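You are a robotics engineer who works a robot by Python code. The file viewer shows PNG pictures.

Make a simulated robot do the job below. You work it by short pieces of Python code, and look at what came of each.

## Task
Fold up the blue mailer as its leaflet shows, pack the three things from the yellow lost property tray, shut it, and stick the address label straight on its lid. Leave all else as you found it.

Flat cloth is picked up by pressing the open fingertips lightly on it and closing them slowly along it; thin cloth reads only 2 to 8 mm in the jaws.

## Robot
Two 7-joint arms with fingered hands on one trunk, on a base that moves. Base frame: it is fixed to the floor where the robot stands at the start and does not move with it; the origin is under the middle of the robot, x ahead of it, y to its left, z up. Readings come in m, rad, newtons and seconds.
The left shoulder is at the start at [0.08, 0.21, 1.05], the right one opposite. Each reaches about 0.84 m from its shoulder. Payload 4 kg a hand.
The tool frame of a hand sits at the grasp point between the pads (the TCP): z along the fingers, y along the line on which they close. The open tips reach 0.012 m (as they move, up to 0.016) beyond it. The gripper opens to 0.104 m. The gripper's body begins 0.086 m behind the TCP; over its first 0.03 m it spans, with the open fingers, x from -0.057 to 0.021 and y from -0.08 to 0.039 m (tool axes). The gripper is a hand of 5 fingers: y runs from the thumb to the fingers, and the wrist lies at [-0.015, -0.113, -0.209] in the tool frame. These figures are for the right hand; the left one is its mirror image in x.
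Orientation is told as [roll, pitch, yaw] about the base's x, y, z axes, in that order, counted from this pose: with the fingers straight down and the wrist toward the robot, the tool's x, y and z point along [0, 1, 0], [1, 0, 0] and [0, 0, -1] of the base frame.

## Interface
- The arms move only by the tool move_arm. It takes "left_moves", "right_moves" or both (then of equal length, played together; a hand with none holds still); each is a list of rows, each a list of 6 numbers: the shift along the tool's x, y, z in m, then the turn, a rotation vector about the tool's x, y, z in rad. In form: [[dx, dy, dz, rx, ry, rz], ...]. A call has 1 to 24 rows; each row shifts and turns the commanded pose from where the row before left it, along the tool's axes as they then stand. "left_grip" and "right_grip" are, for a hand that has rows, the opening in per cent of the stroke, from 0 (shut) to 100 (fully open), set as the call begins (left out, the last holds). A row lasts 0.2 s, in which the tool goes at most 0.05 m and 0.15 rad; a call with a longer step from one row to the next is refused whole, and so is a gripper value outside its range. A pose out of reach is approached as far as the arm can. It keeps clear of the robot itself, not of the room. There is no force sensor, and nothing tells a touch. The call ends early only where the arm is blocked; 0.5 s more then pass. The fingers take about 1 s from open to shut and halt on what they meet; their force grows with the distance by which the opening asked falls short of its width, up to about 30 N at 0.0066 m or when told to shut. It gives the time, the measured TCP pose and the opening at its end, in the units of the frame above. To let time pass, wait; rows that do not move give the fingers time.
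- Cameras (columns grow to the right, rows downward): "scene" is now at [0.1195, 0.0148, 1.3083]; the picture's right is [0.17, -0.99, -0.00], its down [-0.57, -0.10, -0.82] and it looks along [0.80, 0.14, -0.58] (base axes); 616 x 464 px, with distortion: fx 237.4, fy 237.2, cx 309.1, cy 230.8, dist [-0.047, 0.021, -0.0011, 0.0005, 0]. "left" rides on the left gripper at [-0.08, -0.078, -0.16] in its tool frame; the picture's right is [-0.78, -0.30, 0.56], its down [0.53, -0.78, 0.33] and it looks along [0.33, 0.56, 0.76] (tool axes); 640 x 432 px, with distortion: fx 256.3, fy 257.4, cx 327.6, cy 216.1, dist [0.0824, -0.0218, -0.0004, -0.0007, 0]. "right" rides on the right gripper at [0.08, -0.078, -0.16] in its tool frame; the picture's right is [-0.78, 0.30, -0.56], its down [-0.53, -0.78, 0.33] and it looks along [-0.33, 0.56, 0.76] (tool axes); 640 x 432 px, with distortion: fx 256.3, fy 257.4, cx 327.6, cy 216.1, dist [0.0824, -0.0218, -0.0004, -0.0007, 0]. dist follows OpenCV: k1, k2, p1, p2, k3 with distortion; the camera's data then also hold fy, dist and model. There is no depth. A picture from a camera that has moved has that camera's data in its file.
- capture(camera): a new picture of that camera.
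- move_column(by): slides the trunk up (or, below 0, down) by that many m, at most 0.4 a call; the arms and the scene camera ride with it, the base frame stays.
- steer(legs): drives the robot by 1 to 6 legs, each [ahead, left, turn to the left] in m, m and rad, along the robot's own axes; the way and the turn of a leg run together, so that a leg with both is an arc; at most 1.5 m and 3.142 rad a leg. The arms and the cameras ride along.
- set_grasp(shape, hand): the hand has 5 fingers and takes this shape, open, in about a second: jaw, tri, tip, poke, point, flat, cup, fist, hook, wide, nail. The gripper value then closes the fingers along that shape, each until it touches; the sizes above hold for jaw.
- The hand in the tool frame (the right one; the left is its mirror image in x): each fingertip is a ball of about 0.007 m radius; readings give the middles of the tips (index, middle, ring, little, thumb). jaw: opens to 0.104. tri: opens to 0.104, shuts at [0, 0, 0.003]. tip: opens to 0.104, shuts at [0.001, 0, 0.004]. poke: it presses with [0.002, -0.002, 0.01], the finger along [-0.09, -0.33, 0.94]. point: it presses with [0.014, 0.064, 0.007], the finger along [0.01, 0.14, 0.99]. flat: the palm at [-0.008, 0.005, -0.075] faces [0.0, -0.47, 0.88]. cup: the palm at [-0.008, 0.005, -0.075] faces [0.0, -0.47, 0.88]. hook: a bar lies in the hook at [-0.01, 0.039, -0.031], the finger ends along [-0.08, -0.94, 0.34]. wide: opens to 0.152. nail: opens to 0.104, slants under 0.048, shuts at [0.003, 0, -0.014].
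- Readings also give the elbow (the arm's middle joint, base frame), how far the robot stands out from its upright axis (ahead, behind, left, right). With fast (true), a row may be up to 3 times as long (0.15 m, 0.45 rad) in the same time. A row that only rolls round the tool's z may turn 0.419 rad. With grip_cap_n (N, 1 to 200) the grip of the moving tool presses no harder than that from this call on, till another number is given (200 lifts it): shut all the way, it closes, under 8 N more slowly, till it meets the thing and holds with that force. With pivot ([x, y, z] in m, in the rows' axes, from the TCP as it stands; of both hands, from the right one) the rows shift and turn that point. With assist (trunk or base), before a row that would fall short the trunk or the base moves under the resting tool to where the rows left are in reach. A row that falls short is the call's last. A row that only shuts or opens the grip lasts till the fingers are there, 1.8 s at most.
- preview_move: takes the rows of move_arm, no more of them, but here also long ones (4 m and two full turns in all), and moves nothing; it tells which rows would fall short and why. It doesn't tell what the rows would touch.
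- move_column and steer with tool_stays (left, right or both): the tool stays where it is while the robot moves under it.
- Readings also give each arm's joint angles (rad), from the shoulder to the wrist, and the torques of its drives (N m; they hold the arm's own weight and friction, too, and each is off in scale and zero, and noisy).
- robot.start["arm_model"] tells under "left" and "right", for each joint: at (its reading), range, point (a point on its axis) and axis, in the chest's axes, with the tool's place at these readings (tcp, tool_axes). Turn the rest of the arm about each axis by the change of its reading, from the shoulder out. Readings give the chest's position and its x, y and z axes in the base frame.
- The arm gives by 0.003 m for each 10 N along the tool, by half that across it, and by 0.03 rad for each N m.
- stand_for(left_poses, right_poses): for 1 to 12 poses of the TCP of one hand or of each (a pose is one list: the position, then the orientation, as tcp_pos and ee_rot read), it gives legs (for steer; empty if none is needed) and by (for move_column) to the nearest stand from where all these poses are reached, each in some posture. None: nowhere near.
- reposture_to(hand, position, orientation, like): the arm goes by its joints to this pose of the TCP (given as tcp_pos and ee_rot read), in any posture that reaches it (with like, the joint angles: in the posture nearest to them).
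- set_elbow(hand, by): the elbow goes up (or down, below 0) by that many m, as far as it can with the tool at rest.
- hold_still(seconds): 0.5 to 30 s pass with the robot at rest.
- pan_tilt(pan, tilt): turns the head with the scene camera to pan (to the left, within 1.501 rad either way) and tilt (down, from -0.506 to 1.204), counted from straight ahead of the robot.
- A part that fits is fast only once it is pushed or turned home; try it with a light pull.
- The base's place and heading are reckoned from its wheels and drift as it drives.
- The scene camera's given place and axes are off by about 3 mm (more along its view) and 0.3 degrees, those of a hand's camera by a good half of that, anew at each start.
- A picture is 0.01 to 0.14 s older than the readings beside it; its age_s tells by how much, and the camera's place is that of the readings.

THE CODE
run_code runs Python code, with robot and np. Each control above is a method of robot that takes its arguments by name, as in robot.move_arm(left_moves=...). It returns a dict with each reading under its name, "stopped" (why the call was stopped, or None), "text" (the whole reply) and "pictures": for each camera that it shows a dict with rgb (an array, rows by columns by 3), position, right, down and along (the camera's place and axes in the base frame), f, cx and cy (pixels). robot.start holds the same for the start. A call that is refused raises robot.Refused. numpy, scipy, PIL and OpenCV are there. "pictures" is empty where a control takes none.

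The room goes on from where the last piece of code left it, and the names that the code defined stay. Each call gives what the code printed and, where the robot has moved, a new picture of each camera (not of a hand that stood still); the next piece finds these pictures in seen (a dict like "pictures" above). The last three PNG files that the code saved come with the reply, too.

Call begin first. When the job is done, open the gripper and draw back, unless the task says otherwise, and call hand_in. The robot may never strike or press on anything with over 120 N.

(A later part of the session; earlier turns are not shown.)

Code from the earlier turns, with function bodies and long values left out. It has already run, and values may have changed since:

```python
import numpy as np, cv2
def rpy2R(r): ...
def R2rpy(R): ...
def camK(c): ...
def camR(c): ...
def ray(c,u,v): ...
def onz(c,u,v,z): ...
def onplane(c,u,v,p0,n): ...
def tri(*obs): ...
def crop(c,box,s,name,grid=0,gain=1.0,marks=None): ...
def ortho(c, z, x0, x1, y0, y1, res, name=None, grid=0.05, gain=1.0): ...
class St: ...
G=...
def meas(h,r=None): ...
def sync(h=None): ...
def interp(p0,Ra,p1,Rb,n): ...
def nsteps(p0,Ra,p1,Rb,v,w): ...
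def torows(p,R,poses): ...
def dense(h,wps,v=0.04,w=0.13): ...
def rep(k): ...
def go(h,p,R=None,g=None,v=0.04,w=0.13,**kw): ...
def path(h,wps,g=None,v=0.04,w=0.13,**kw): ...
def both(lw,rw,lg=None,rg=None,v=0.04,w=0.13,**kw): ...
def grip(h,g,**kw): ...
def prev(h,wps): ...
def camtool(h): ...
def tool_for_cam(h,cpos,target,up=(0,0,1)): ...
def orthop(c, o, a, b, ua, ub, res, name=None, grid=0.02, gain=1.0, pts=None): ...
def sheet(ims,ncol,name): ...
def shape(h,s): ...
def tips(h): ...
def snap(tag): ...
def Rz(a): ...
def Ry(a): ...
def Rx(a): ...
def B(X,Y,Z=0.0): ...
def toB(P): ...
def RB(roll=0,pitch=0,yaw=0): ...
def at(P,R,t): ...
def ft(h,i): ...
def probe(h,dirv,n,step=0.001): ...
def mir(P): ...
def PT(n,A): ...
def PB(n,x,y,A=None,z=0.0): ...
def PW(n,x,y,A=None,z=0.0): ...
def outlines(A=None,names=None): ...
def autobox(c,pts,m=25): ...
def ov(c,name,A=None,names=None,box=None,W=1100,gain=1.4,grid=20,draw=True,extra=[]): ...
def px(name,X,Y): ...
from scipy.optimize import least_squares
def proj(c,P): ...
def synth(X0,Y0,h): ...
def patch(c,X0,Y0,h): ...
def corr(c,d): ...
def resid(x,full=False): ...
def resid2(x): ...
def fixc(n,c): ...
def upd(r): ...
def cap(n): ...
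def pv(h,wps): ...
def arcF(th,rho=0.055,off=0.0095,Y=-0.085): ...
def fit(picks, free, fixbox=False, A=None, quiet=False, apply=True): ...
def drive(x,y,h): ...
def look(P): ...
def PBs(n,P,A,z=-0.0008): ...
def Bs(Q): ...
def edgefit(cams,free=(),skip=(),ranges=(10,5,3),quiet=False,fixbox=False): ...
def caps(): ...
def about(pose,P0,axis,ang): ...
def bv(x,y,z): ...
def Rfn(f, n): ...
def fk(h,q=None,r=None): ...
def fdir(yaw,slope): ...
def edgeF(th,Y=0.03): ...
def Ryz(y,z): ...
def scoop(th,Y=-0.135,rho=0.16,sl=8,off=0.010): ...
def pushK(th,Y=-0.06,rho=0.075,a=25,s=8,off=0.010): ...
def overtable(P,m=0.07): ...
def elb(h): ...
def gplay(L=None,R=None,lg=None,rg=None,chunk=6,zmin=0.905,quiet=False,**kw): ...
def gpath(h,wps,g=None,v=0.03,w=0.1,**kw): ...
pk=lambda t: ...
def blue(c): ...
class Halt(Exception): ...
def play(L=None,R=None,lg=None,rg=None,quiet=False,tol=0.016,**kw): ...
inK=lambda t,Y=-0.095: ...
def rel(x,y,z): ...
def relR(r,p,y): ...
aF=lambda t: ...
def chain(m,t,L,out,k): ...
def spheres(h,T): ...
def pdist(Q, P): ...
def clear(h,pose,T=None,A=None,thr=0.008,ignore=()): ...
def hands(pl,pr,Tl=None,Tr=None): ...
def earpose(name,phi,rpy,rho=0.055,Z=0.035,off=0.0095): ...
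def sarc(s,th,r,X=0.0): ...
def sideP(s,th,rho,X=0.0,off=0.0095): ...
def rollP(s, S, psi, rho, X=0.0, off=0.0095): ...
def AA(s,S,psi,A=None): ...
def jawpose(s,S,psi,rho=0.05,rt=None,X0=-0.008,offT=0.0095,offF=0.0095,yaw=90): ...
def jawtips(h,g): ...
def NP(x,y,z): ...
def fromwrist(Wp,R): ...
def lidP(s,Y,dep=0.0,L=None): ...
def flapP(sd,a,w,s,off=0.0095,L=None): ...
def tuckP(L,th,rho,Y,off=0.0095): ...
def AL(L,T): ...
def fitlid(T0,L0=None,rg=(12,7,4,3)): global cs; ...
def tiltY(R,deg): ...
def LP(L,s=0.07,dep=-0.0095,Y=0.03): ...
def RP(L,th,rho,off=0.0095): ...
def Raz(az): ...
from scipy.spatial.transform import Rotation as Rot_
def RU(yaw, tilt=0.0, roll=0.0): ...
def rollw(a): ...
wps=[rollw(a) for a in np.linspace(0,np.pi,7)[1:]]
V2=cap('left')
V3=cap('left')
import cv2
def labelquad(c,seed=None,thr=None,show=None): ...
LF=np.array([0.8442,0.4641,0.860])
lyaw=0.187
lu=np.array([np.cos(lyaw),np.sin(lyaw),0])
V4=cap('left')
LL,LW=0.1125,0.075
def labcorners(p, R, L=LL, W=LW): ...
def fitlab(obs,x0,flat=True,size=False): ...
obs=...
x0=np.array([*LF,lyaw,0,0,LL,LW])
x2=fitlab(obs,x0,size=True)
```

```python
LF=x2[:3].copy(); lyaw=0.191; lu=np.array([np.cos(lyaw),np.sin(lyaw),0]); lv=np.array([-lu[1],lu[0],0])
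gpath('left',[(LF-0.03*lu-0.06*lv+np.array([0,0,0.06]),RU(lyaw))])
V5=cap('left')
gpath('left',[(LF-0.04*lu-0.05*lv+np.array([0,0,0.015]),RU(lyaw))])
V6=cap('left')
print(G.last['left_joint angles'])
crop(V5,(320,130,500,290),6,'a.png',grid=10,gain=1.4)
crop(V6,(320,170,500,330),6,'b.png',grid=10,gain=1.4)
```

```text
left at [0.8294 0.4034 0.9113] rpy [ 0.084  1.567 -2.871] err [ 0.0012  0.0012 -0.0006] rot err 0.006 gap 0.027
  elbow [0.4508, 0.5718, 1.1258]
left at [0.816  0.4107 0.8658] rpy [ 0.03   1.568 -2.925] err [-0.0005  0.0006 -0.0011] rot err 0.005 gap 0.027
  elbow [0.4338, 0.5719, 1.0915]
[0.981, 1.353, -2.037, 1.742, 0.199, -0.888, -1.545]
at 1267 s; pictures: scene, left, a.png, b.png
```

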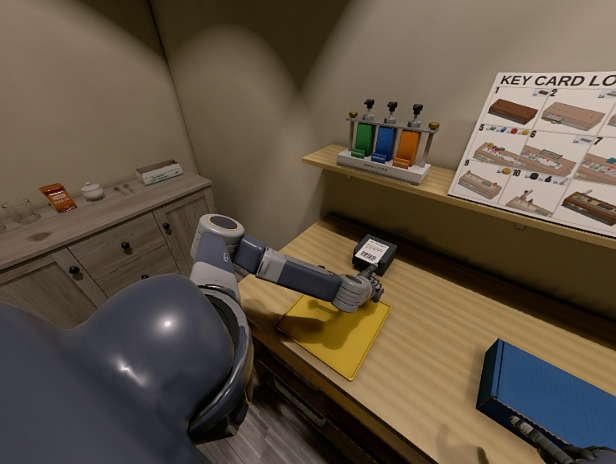

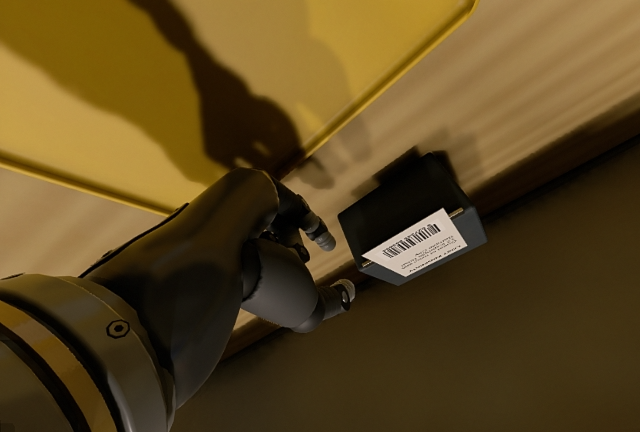

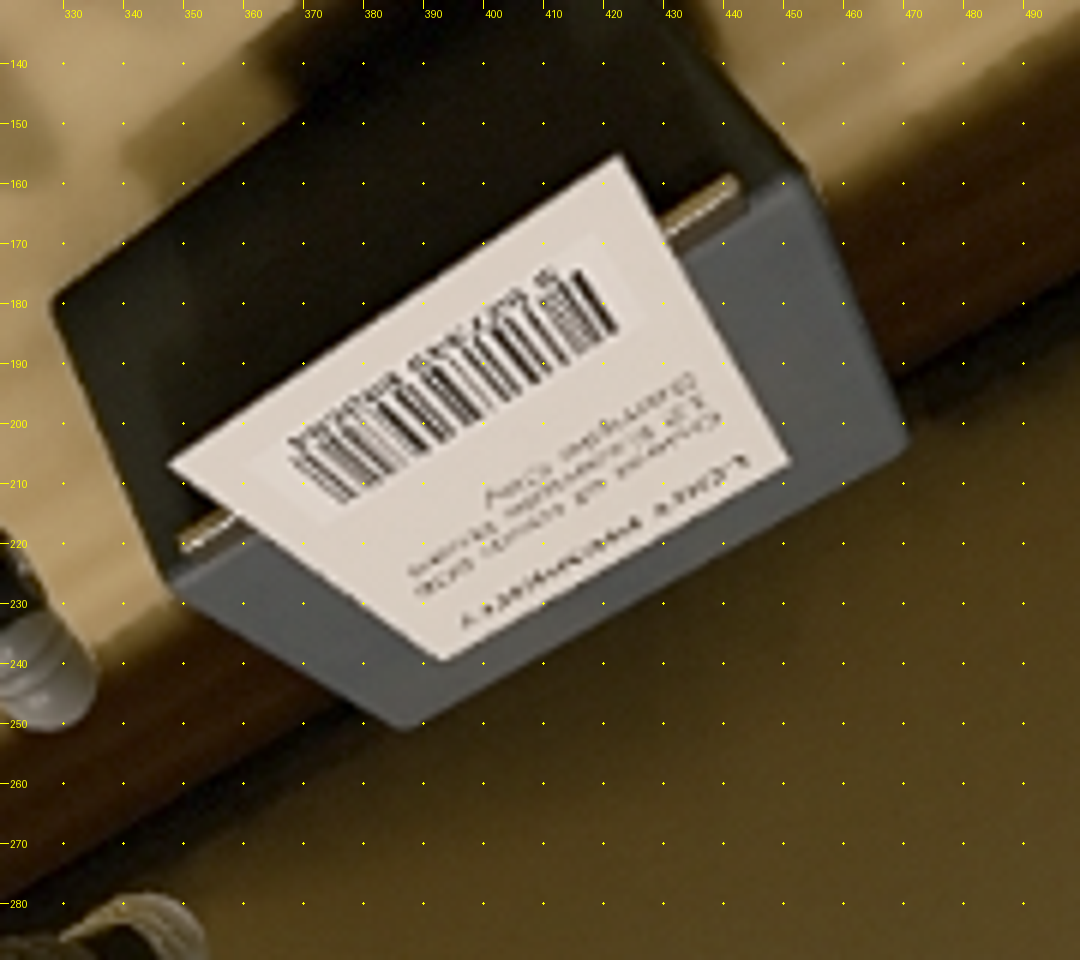

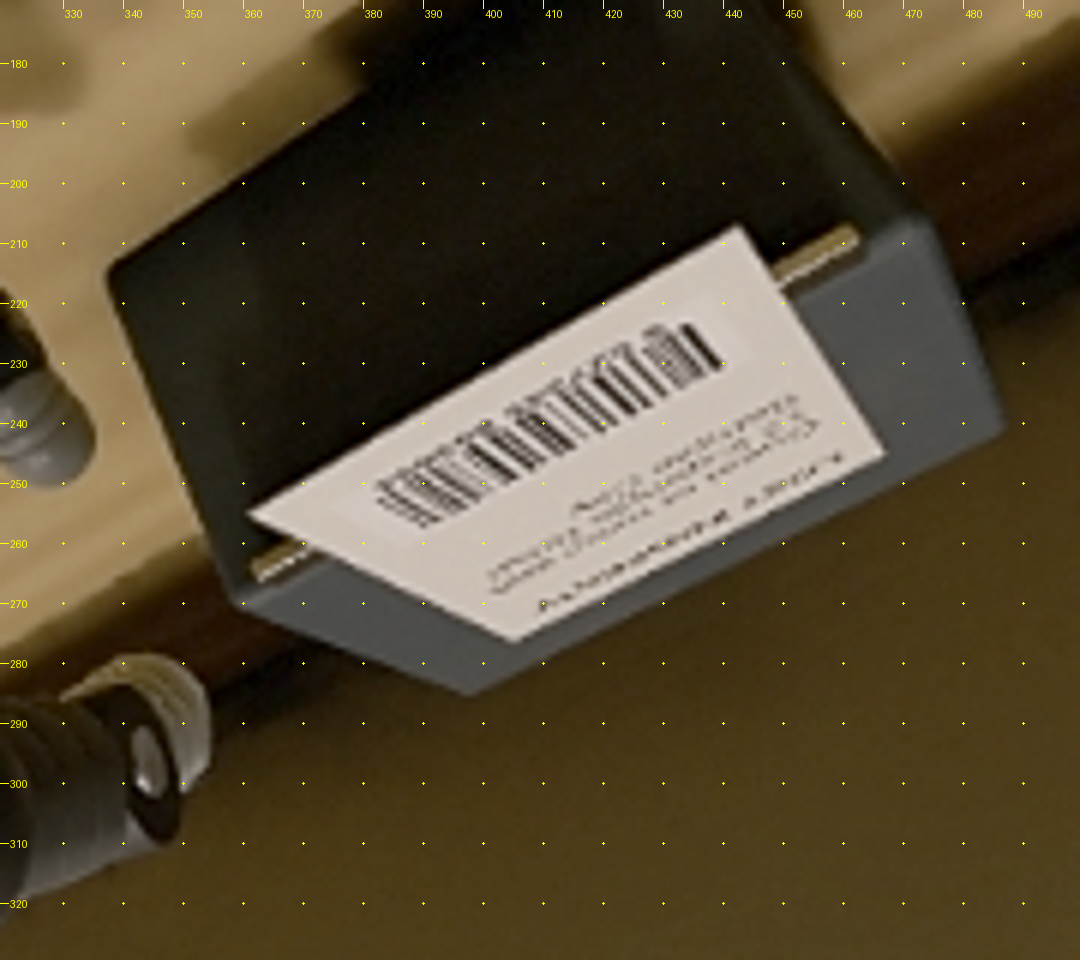

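```python
obs2=obs[:6]+[(V5,'FL',422.7,154.7),(V5,'FR',347,206.8),(V5,'BL',451.5,206.3),(V5,'BR',393.3,239.8),
 (V6,'FL',442.5,206.6),(V6,'FR',360.3,255),(V6,'BL',467.2,244.8),(V6,'BR',405,276.6)]
x2=fitlab(obs2,x0,size=True); x3=fitlab(obs2,x0,flat=False,size=True); x4=fitlab(obs2+obs[6:],x0,size=True)
LF=x2[:3].copy(); lyaw=x2[3]; lu=np.array([np.cos(lyaw),np.sin(lyaw),0]); lv=np.array([-lu[1],lu[0],0])
for P in [tri((V5,442.5,161),(V6,462.5,210),(V3,366.7,172.7))[0],tri((V5,350,221.5),(V6,362.5,266.3))[0],tri((V5,452,159),(V6,472,206),(V3,374,171))[0]]:
    d=P-LF; print(np.round([d@lu,d@lv,d[2]],4))
```

```text
fit [0.8423 0.4674 0.8542 0.1925 0.     0.     0.1161 0.077 ] res [-0.3 -0.2 -0.1 -0.2 -0.1 -0.3 -0.   1.   0.   0.5  0.1  0.1 -1.2  0.4 -1.1  0.2 -1.   0.3 -0.9  0.3  1.5 -0.5  0.8 -0.4  1.1 -0.3  0.8 -0.5]
fit [ 0.8425  0.4674  0.8541  0.1924 -0.0017 -0.0034  0.1158  0.077 ] res [-0.3 -0.3 -0.1 -0.2 -0.1 -0.1 -0.   0.9 -0.   0.4  0.1  0.2 -1.3  0.4 -1.   0.3 -1.   0.2 -0.9  0.4  1.4 -0.7  0.9 -0.3  1.1 -0.4  0.9 -0.3]
fit [0.8458 0.4673 0.8523 0.1923 0.     0.     0.118  0.0783] res [ 0.3 -0.3  0.4 -0.2  0.2 -0.2  0.8  1.4  0.8  0.9  0.7  0.6 -1.4  1.2 -1.2  0.8 -1.1  0.8 -1.   0.7  1.  -0.7  0.5 -0.6  0.7 -0.5  0.5 -0.7  0.1
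  1.3  0.1  0.9  0.3  1.4]
[ 0.0251  0.05   -0.0005]
[ 0.0241 -0.0497  0.0002]
[ 0.0332  0.0577 -0.0025]
at 1267 s; pictures: none, as the robot has not moved
```

```python
LL,LW=0.116,0.077
LF=np.array([0.843,0.4674,0.854])
Rg=RU(lyaw)
gpath('left',[(LF-0.035*lu,Rg)],g=22)
pm,Rm=meas('left'); e=pm-G.cmd['left'][0]; print(e)
go('left',LF+0.006*lu-0.5*e,Rg,v=0.008)
V7=cap('left')
for t in tips('left')[[0,4]]:
    d=t-LF; print(np.round([d@lu,d@lv,d[2]],4))
C=labcorners(LF,Rot_.from_euler('z',lyaw).as_matrix(),LL,LW)
print({k:np.round(proj(V7,v),1) for k,v in C.items()})
crop(V7,(270,180,450,330),6,'a.png',grid=10,gain=1.6)
```

```text
left at [0.8117 0.462  0.8535] rpy [ 0.001  1.569 -2.955] err [ 0.0031  0.0013 -0.0005] rot err 0.007 gap 0.0216
  elbow [0.4052, 0.5907, 1.0971]
[ 0.0031  0.0013 -0.0005]
left at [0.8492 0.468  0.8541] rpy [ 0.005  1.568 -2.95 ] err [ 0.0018  0.0001 -0.0001] rot err 0.007 gap 0.0232
[ 0.0098  0.0005 -0.018 ]
[ 0.009  -0.0007  0.0196]
{'FL': array([[372.2, 238.5]]), 'FR': array([[290.9, 288.3]]), 'BL': array([[421.6, 269.1]]), 'BR': array([[359.9, 301. ]])}
at 1269 s; pictures: scene, left, a.png
```

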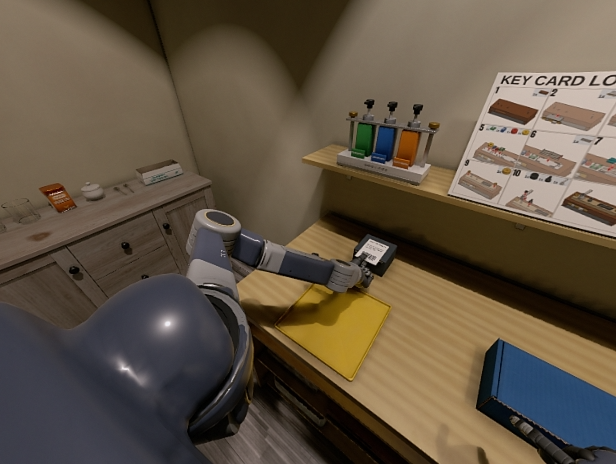

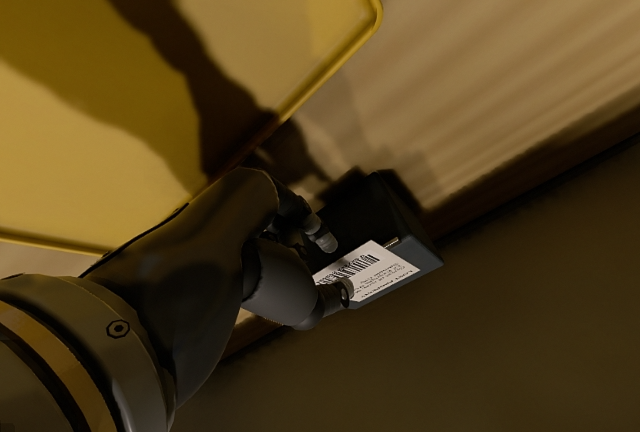

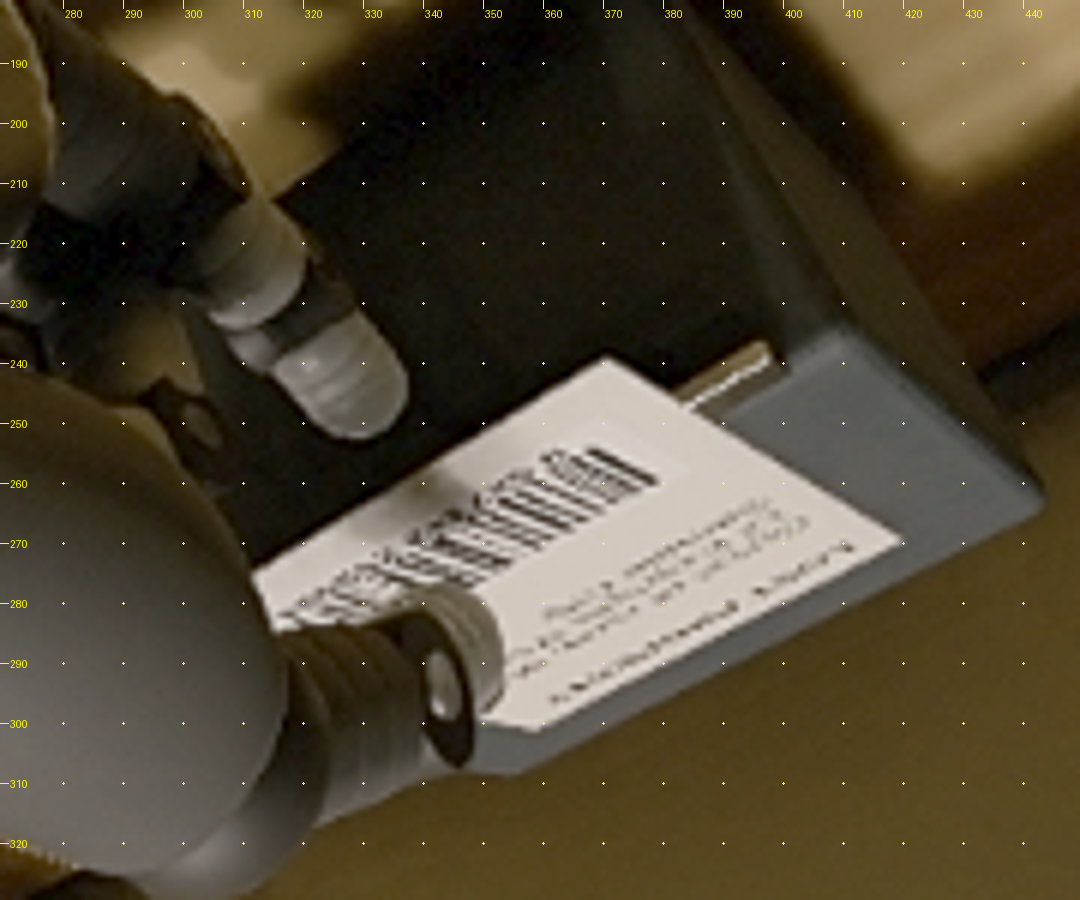

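```python
go('left',G.cmd['left'][0]+0.0015*lu,Rg,v=0.008)
grip('left',0,grip_cap_n=7)
V8=cap('left')
print(G.last['left_finger_gap'],G.last['left_fingertips'])
for t in tips('left')[[0,4]]:
    d=t-LF; print(np.round([d@lu,d@lv,d[2]],4))
crop(V8,(270,180,450,330),6,'a.png',grid=10,gain=1.6)
```

```text
left at [0.8506 0.4681 0.8531] rpy [ 0.052  1.567 -2.903] err [ 0.0018 -0.0001 -0.0011] rot err 0.007 gap 0.0232
left at [0.8504 0.4683 0.8543] rpy [ 0.067  1.568 -2.884] err [0.0016 0.0001 0.    ] rot err 0.003 gap 0.0027
0.0027 [[-0.0024, 0.003, 0.0034], [0.0086, -0.0039, -0.0497], [0.0245, -0.0075, -0.0582], [0.0358, -0.0076, -0.0657], [-0.0001, -0.0072, 0.0018]]
[ 0.0108  0.0019 -0.0027]
[ 0.0093 -0.0004  0.0075]
at 1271 s; pictures: scene, left, a.png
```

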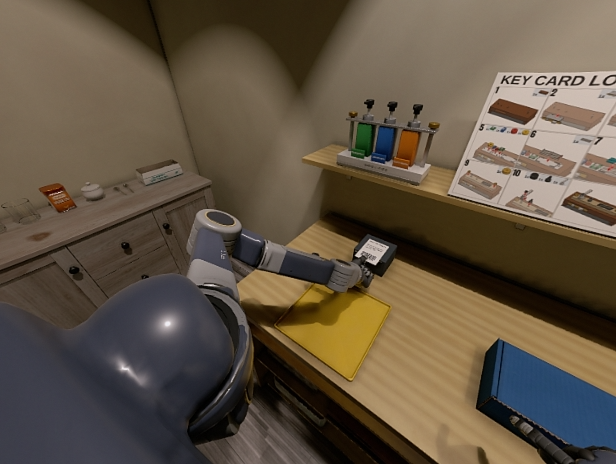

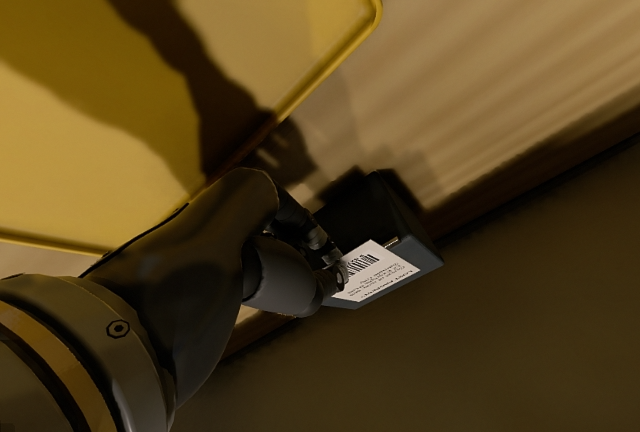

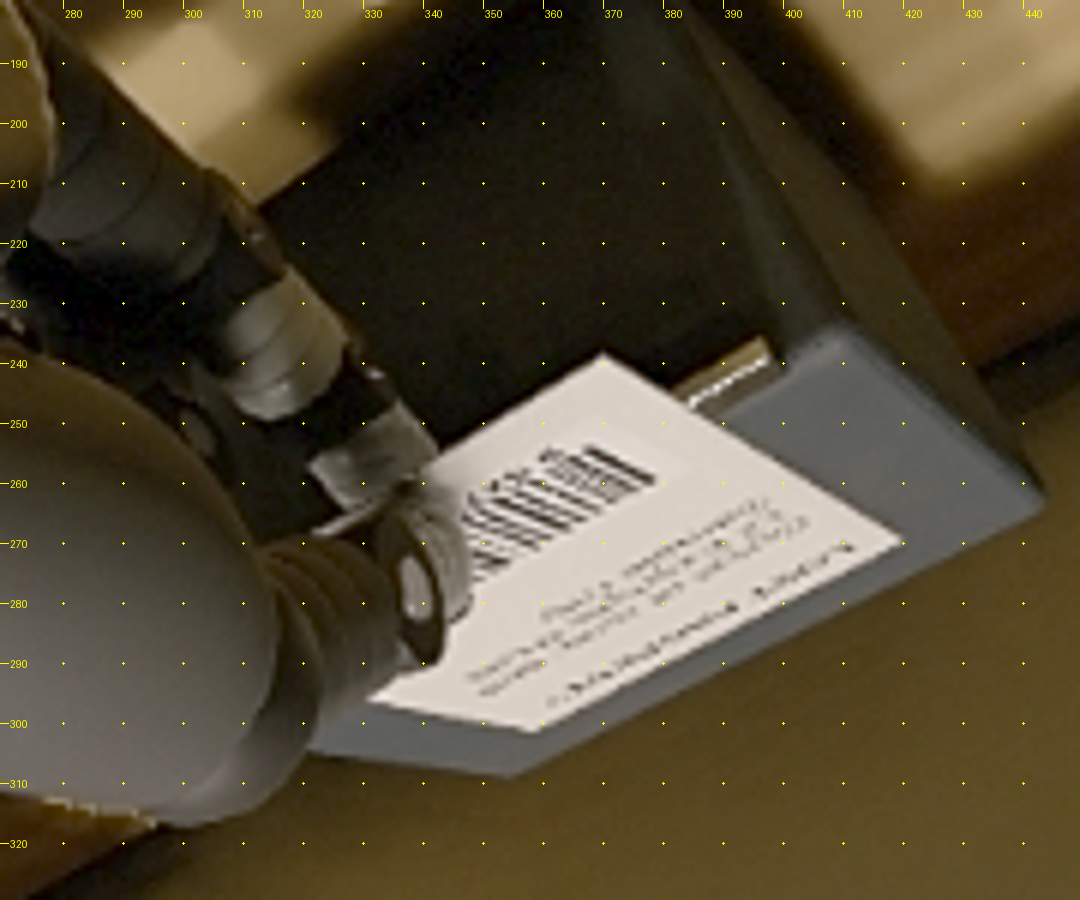

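```python
go('left',G.cmd['left'][0]-0.012*lu+np.array([0,0,0.001]),Rg,v=0.003)
V9=cap('left')
print(G.last['left_finger_gap'],G.last['left_fingertips'])
crop(V9,(270,180,450,330),6,'a.png',grid=10,gain=1.6)
```

```text
left at [0.8376 0.466  0.8548] rpy [ 0.195  1.567 -2.76 ] err [ 0.0005  0.0001 -0.0004] rot err 0.007 gap 0.0002
0.0002 [[-0.0036, 0.0018, 0.0033], [0.0088, -0.0017, -0.0579], [0.0255, -0.0053, -0.0637], [0.0371, -0.0063, -0.0693], [0.0001, -0.0056, 0.0019]]
at 1273 s; pictures: scene, left, a.png
```

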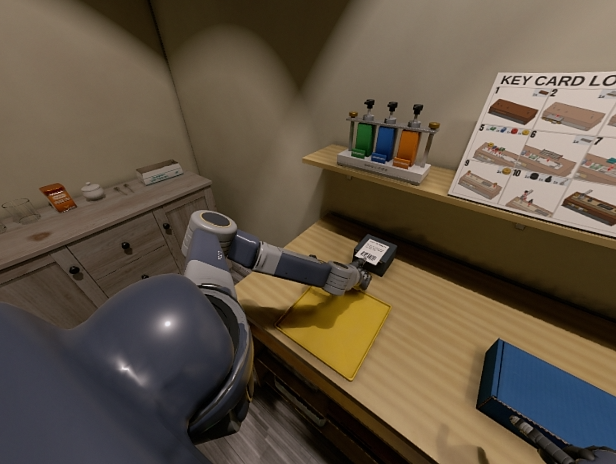

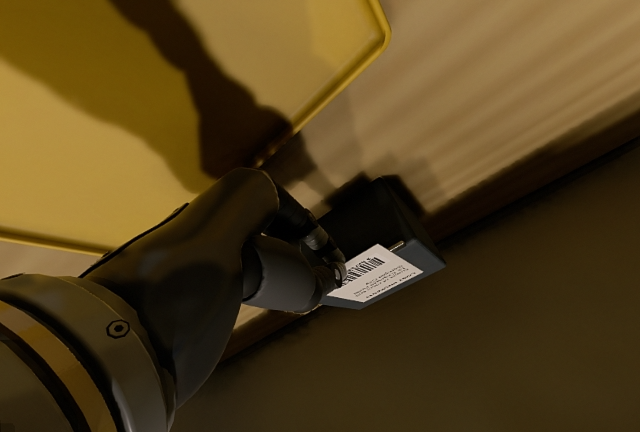

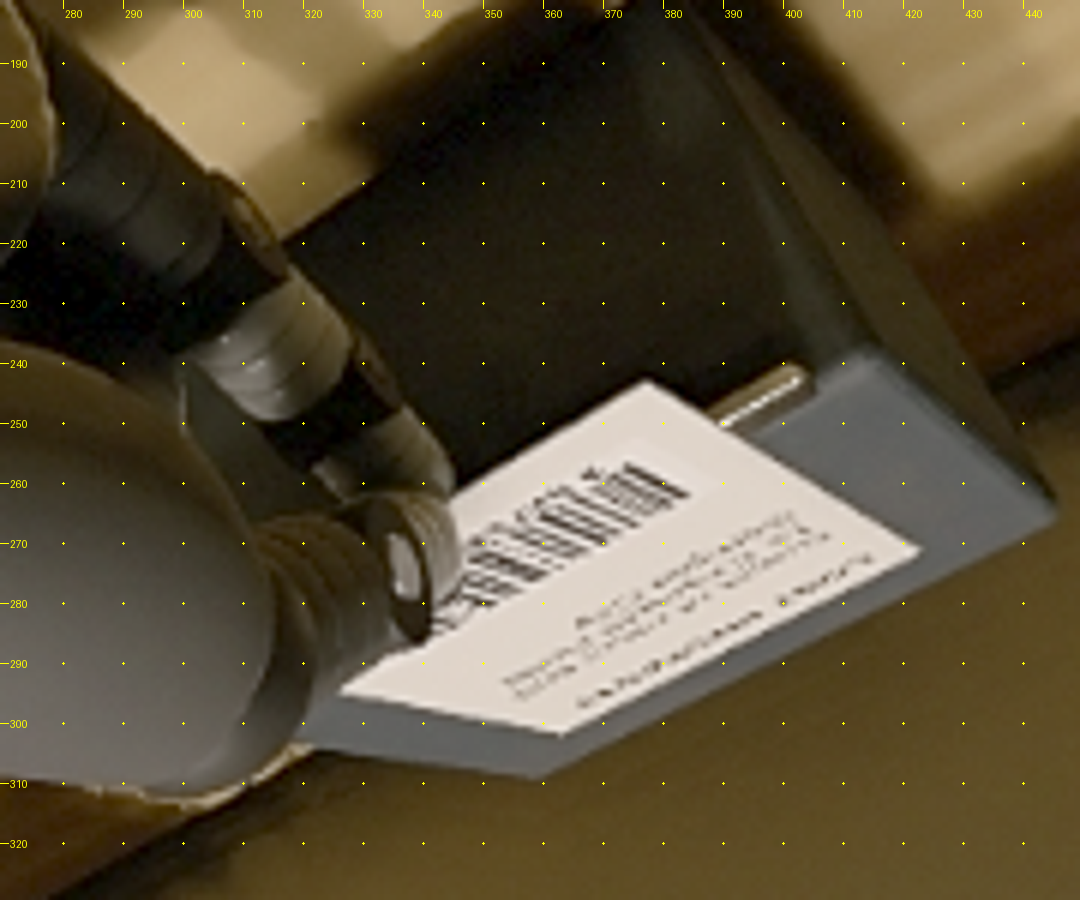

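```python
go('left',LF-0.05*lu,Rg,v=0.01)
for s in ['tri','jaw']:
    shape('left',s)
    grip('left',22,grip_cap_n=20); print(s,'22',G.last['left_finger_gap'],G.last['left_fingertips'])
    grip('left',3); print(s,'3',G.last['left_finger_gap'],G.last['left_fingertips'])
    grip('left',0); upd(robot.hold_still(seconds=1.0)); print(s,'0',G.last['left_finger_gap'],G.last['left_fingertips'])
    c=cap('left'); crop(c,(240,160,450,330),5,s+'.png',grid=10,gain=1.8)
print({k:np.round(proj(c,v),1) for k,v in C.items()})
```

```text
left at [0.7945 0.4568 0.8542] rpy [ 0.131  1.568 -2.823] err [ 0.0006 -0.001   0.0002] rot err 0.006 gap 0.0001
left at [0.7961 0.4573 0.8544] rpy [ 0.148  1.568 -2.807] err [ 0.0022 -0.0005  0.0004] rot err 0.007 gap 0.0237
tri 22 0.0237 [[-0.0083, 0.018, 0.0031], [0.0091, 0.0177, 0.0032], [0.0255, -0.0073, -0.0556], [0.0371, -0.0085, -0.0621], [0.0007, -0.0179, 0.0012]]
left at [0.7961 0.4573 0.8544] rpy [ 0.136  1.568 -2.818] err [ 0.0022 -0.0005  0.0004] rot err 0.006 gap 0.0051
tri 3 0.0051 [[-0.0083, 0.006, 0.0029], [0.0093, 0.0039, 0.002], [0.0249, -0.0067, -0.0579], [0.0365, -0.009, -0.0646], [-0.001, -0.0005, 0.0003]]
left at [0.7961 0.4574 0.8544] rpy [ 0.127  1.568 -2.828] err [ 0.0022 -0.0004  0.0004] rot err 0.007 gap 0.0
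tri 0 0.0 [[-0.0089, 0.0033, 0.0031], [0.0087, 0.0016, 0.0032], [0.0245, -0.0061, -0.0654], [0.0359, -0.0074, -0.0706], [-0.0013, -0.0003, 0.0017]]
left at [0.7953 0.4586 0.8543] rpy [-1.862  1.569  1.47 ] err [0.0014 0.0008 0.0003] rot err 0.003 gap 0.0206
jaw 22 0.0206 [[-0.0062, 0.0174, 0.0034], [0.0109, 0.0187, 0.0042], [0.0268, 0.0192, 0.0003], [0.043, 0.0207, -0.0122], [-0.0001, -0.0194, 0.0034]]
left at [0.7953 0.4586 0.8543] rpy [-1.872  1.569  1.456] err [0.0014 0.0008 0.0003] rot err 0.006 gap 0.0023
jaw 3 0.0023 [[-0.0064, 0.0081, 0.0038], [0.0109, 0.0083, 0.0044], [0.0268, 0.0091, 0.0003], [0.0435, 0.0111, -0.0121], [-0.0005, -0.0086, 0.0031]]
left at [0.7953 0.4586 0.8543] rpy [-1.887  1.568  1.443] err [0.0014 0.0008 0.0003] rot err 0.005 gap 0.0
jaw 0 0.0 [[-0.0041, 0.003, 0.0025], [0.0115, 0.0037, 0.0046], [0.0273, 0.0047, 0.0001], [0.0423, 0.0062, -0.0119], [0.0023, 0.0043, 0.0002]]
{'FL': array([[399.1, 256.1]]), 'FR': array([[328.5, 295.8]]), 'BL': array([[434. , 277.4]]), 'BR': array([[378.8, 304.8]])}
at 1287 s; pictures: scene, left, tri.png, jaw.png
```

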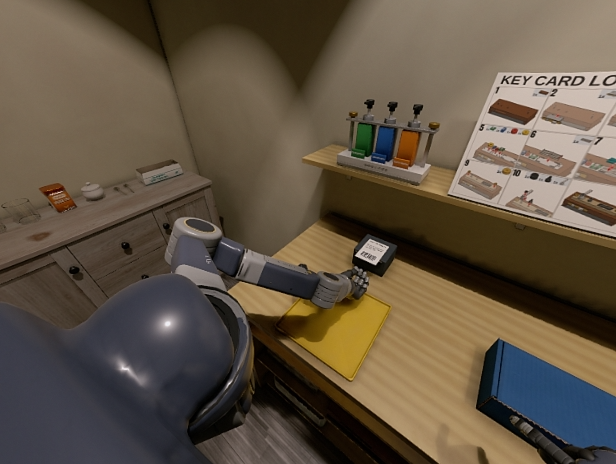

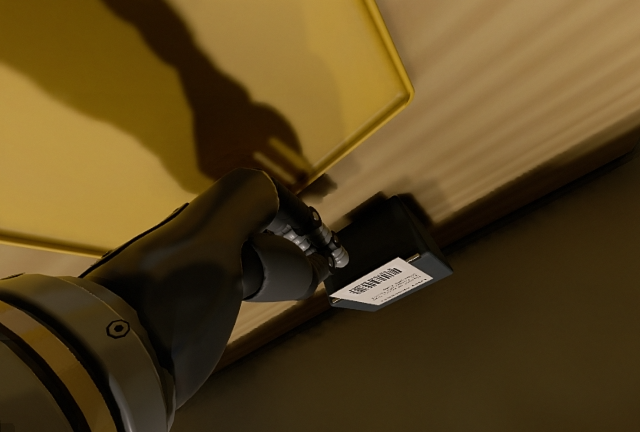

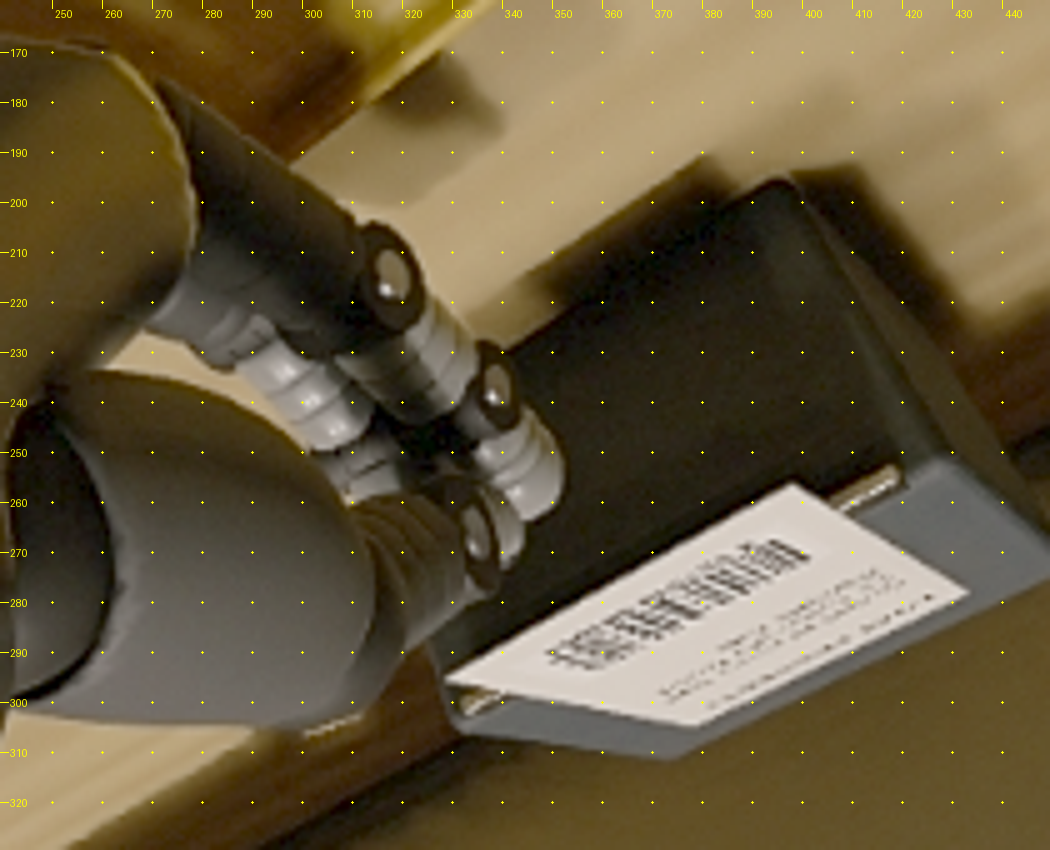

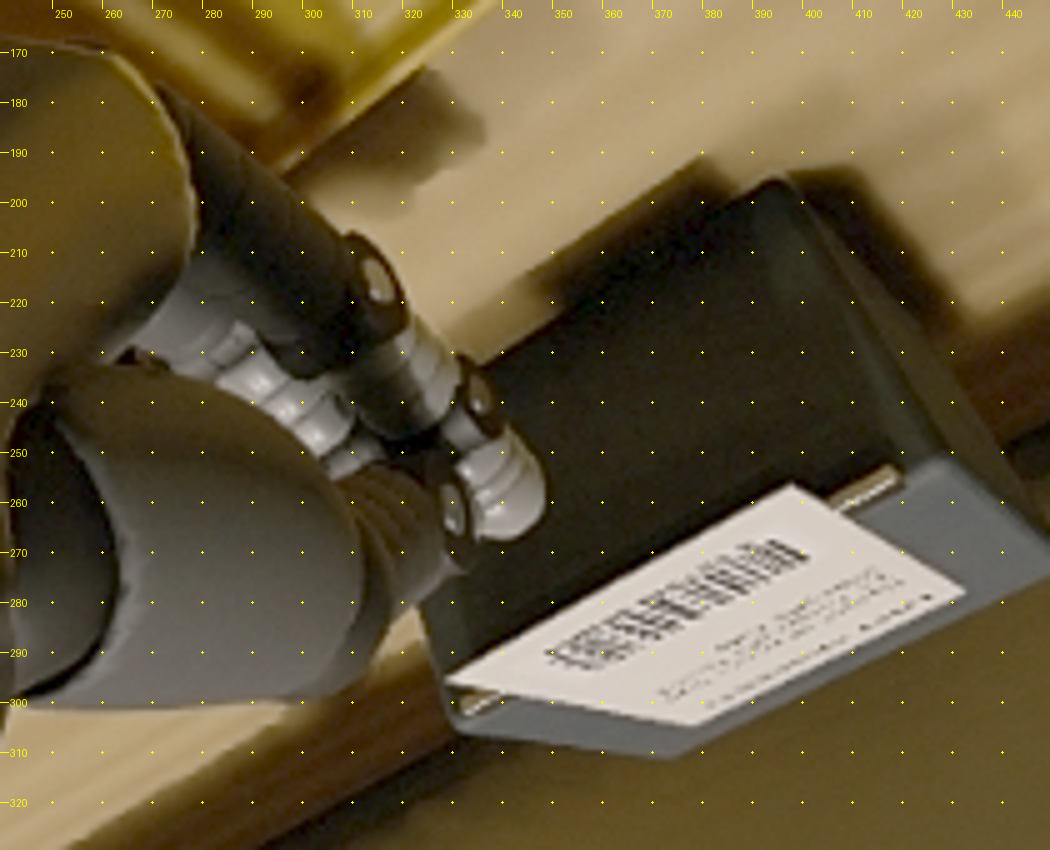

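```python
shape('left','tri')
grip('left',24,grip_cap_n=20)
go('left',LF-0.02*lu+np.array([0,0,0.001]),Rg,v=0.01)
pm,Rm=meas('left'); e=pm-G.cmd['left'][0]
go('left',LF+0.0095*lu+np.array([0,0,0.001])-0.7*e,Rg,v=0.006)
def lrel():
    for t in tips('left')[[0,1,4]]:
        d=t-LF; print(np.round([d@lu,d@lv,d[2]],4),end=' ')
    print('gap',G.last['left_finger_gap'],'tq',G.last['left_joint torques'])
lrel()
grip('left',0,grip_cap_n=20); lrel()
upd(robot.hold_still(seconds=1.0)); lrel()
V10=cap('left')
crop(V10,(270,180,450,330),6,'a.png',grid=10,gain=1.6)
```

```text
left at [0.7944 0.4581 0.8539] rpy [-1.879  1.568  1.452] err [ 0.0005  0.0003 -0.0001] rot err 0.004 gap 0.0248
left at [0.8252 0.4644 0.8546] rpy [-2.127  1.57   1.205] err [ 0.0018  0.0008 -0.0004] rot err 0.002 gap 0.0237
left at [0.8507 0.4691 0.8554] rpy [-1.873  1.568  1.456] err [-0.0003  0.0005  0.0001] rot err 0.006 gap 0.0237
[ 0.0116  0.0093 -0.018 ] [ 0.012  -0.0088 -0.0172] [0.0115 0.     0.0223] gap 0.0237 tq [-0.33, 12.53, 5.35, 1.64, -0.41, -0.16, -0.06]
left at [0.8504 0.4691 0.8555] rpy [-1.847  1.568  1.481] err [-0.0006  0.0005  0.0002] rot err 0.007 gap 0.0
[ 0.0115  0.0081 -0.0026] [ 0.0098 -0.0119 -0.0013] [0.0094 0.0006 0.0069] gap 0.0 tq [0.1, 11.52, 5.48, 1.28, -0.49, -0.1, -0.02]
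[ 0.0109  0.0095 -0.0025] [ 0.0102 -0.009  -0.0015] [0.0091 0.0007 0.0078] gap 0.0 tq [0.2, 12.0, 5.02, 1.17, -0.48, -0.12, -0.01]
at 1295 s; pictures: scene, left, a.png
```

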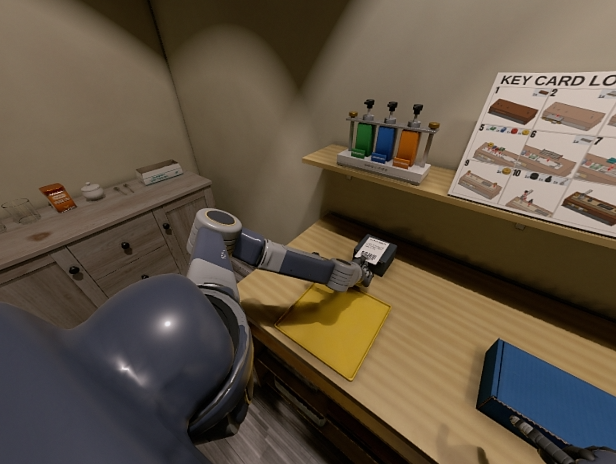

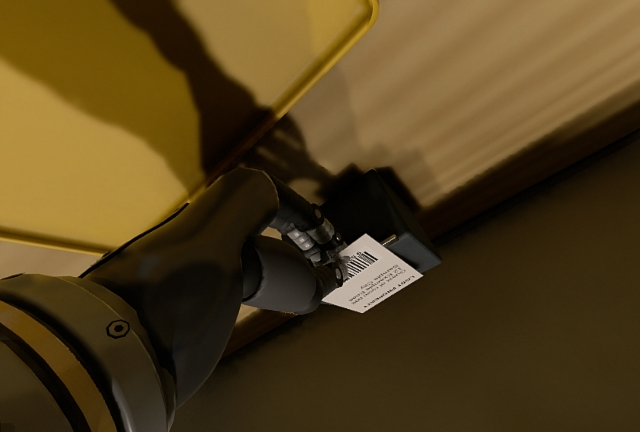

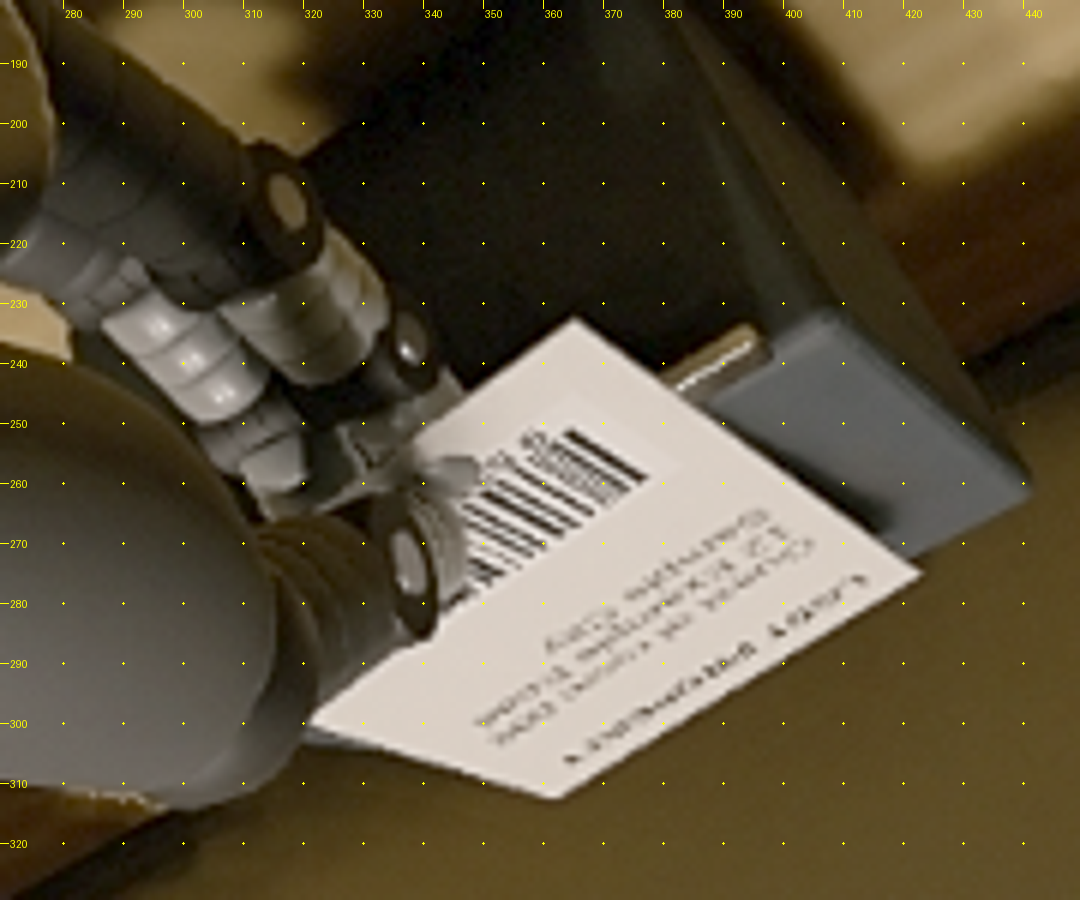

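```python
go('left',G.cmd['left'][0]+np.array([0,0,0.012]),Rg,v=0.004)
go('left',G.cmd['left'][0]+np.array([0,0,0.03])-0.04*lu,Rg,v=0.008)
lrel()
V11=cap('left'); S11=cap('scene'); R11=cap('right')
crop(V11,(270,180,450,330),6,'a.png',grid=10,gain=1.6)
crop(S11,(335,215,415,295),12,'b.png',grid=10,gain=1.4)
```

```text
left at [0.8517 0.4684 0.8654] rpy [-1.916  1.569  1.413] err [ 0.0007 -0.0002 -0.0019] rot err 0.005 gap 0.0
left at [0.812  0.4613 0.897 ] rpy [-1.779  1.567  1.553] err [ 0.0002  0.0003 -0.0003] rot err 0.004 gap 0.0
[-0.0288  0.0079  0.0388] [-0.0286 -0.0071  0.0411] [-0.0292  0.0002  0.0508] gap 0.0 tq [0.29, 10.48, 5.01, 1.47, -0.66, -0.06, -0.02]
at 1298 s; pictures: scene, left, a.png, b.png
```

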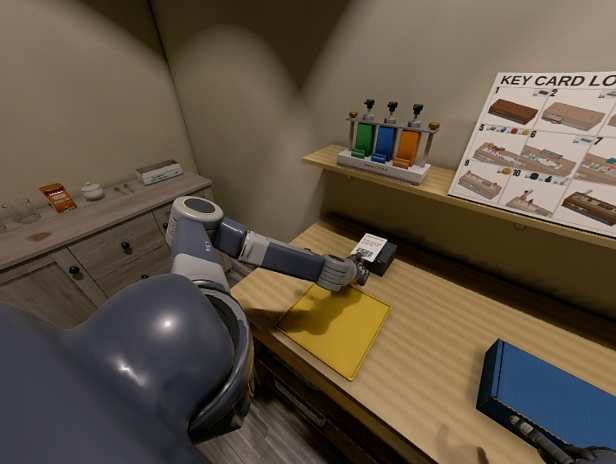

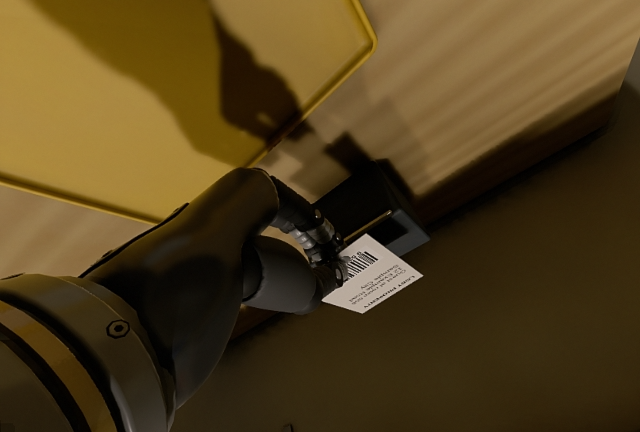

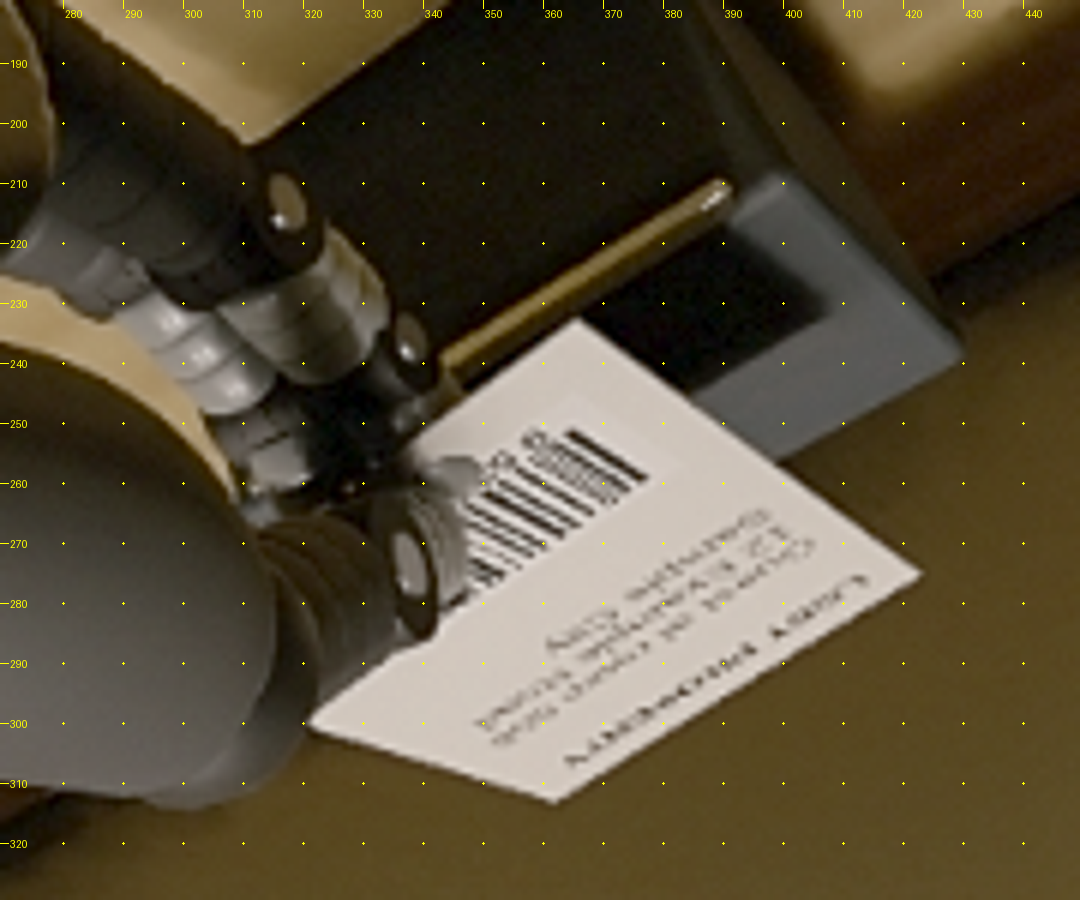

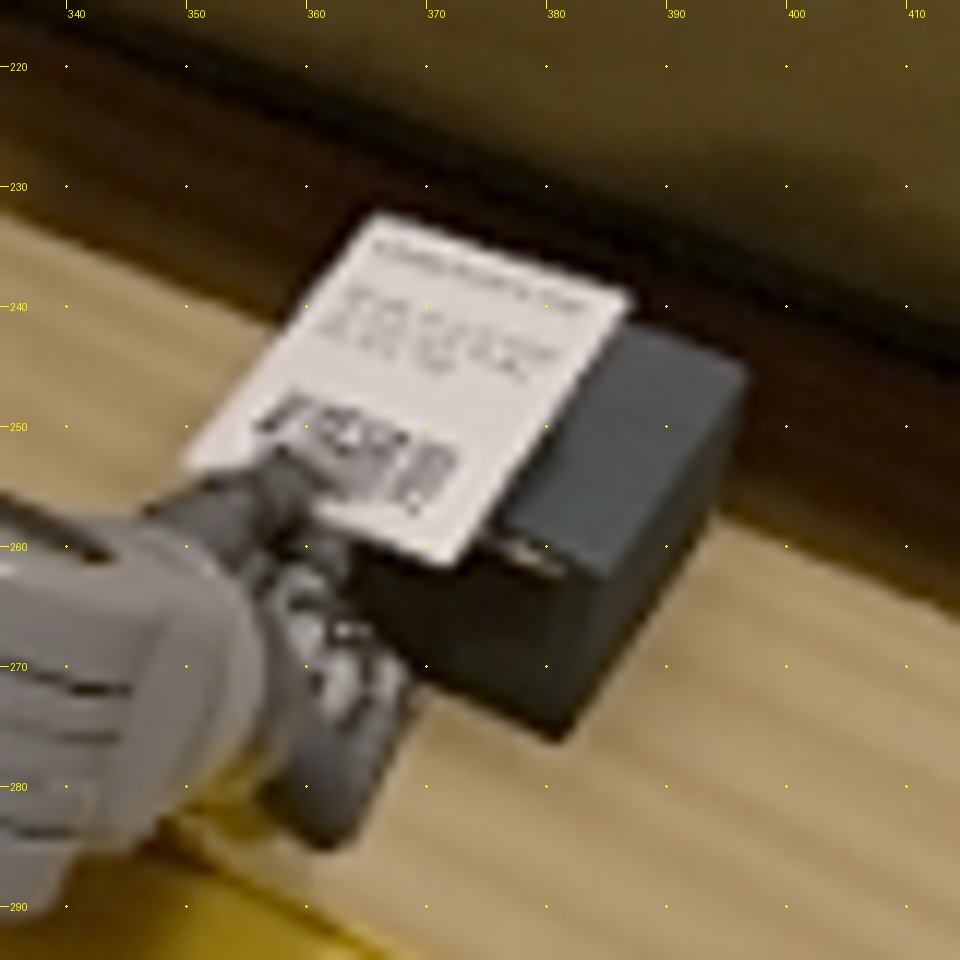

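```python
pm,Rm=meas('left')
obs3=[(V11,'FL',365.4,232.3),(V11,'BL',423.3,275),(V11,'BR',362,313.6),(S11,'FL',349.5,253.2),(S11,'BL',365.6,231.8),(S11,'BR',387.6,238.8),(S11,'FR',372,262)]
x=fitlab(obs3,np.array([*(pm-0.008*lu),lyaw,-0.1,0,LL,LW]),flat=False)
xl=fitlab(obs3[:3],x,flat=False)
for xx in (x,xl):
    Rlab=Rot_.from_euler('ZYX',xx[3:6]).as_matrix()
    print('in tool',np.round(Rm.T@(xx[:3]-pm),4),np.round(Rm.T@Rlab,3))
print(G.last['left_fingertips'])
```

```text
fit [ 0.8091  0.4588  0.8924  0.1996 -0.1223 -0.0927  0.116   0.077 ] res [ 0.2  0.1 -0.6  0.7  1.1 -0.2  0.   0.6  0.3  1.2 -0.6  0.9 -0.3  0.2]
fit [ 0.8009  0.4595  0.8963  0.1985 -0.1012 -0.089   0.116   0.077 ] res [-0. -0. -0.  0.  0. -0.]
in tool [ 0.0019  0.0046 -0.0033] [[-0.01  -0.995 -0.095]
 [-0.121  0.096 -0.988]
 [ 0.993  0.002 -0.121]]
in tool [-0.0004  0.0007 -0.0112] [[-0.008 -0.996 -0.092]
 [-0.1    0.092 -0.991]
 [ 0.995  0.001 -0.101]]
[[-0.0079, 0.0042, 0.0028], [0.007, 0.0019, 0.003], [0.0256, -0.004, -0.0651], [0.0377, -0.0069, -0.0716], [-0.0003, -0.0078, 0.0024]]
at 1298 s; pictures: none, as the robot has not moved
```

```python
gpath('left',[(np.array([0.75,0.43,0.96]),RU(lyaw,10))],v=0.015)
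drive(0.265,-0.085,0.06); sync()
look(B(0,0,0.07))
print(meas('left')[0],meas('right')[0],G.last['left_elbow'],G.last['left_joint angles'])
cs=caps()
G.A['lid']=93.5; G.A['T']=90
ov(cs[0],'a.png',box=(220,150,400,300),grid=0)
crop(cs[1],(270,180,450,330),6,'b.png',grid=10,gain=1.6)
```

```text
left at [0.7498 0.429  0.9595] rpy [-0.02   1.396 -2.968] err [-0.0002 -0.001  -0.0005] rot err 0.004 gap 0.0
  elbow [0.3879, 0.5931, 1.2145]
[0.2658, -0.0834, 0.061]
[0.7793 0.2543 0.9594] [ 0.671  -0.2115  0.934 ] [0.4138, 0.4163, 1.2139] [1.155, 1.763, -1.881, 2.042, 0.806, -0.915, -1.747]
a.png box (220, 150, 400, 300) scale 5.867
at 1304 s; pictures: scene, right, left, a.png, b.png
```

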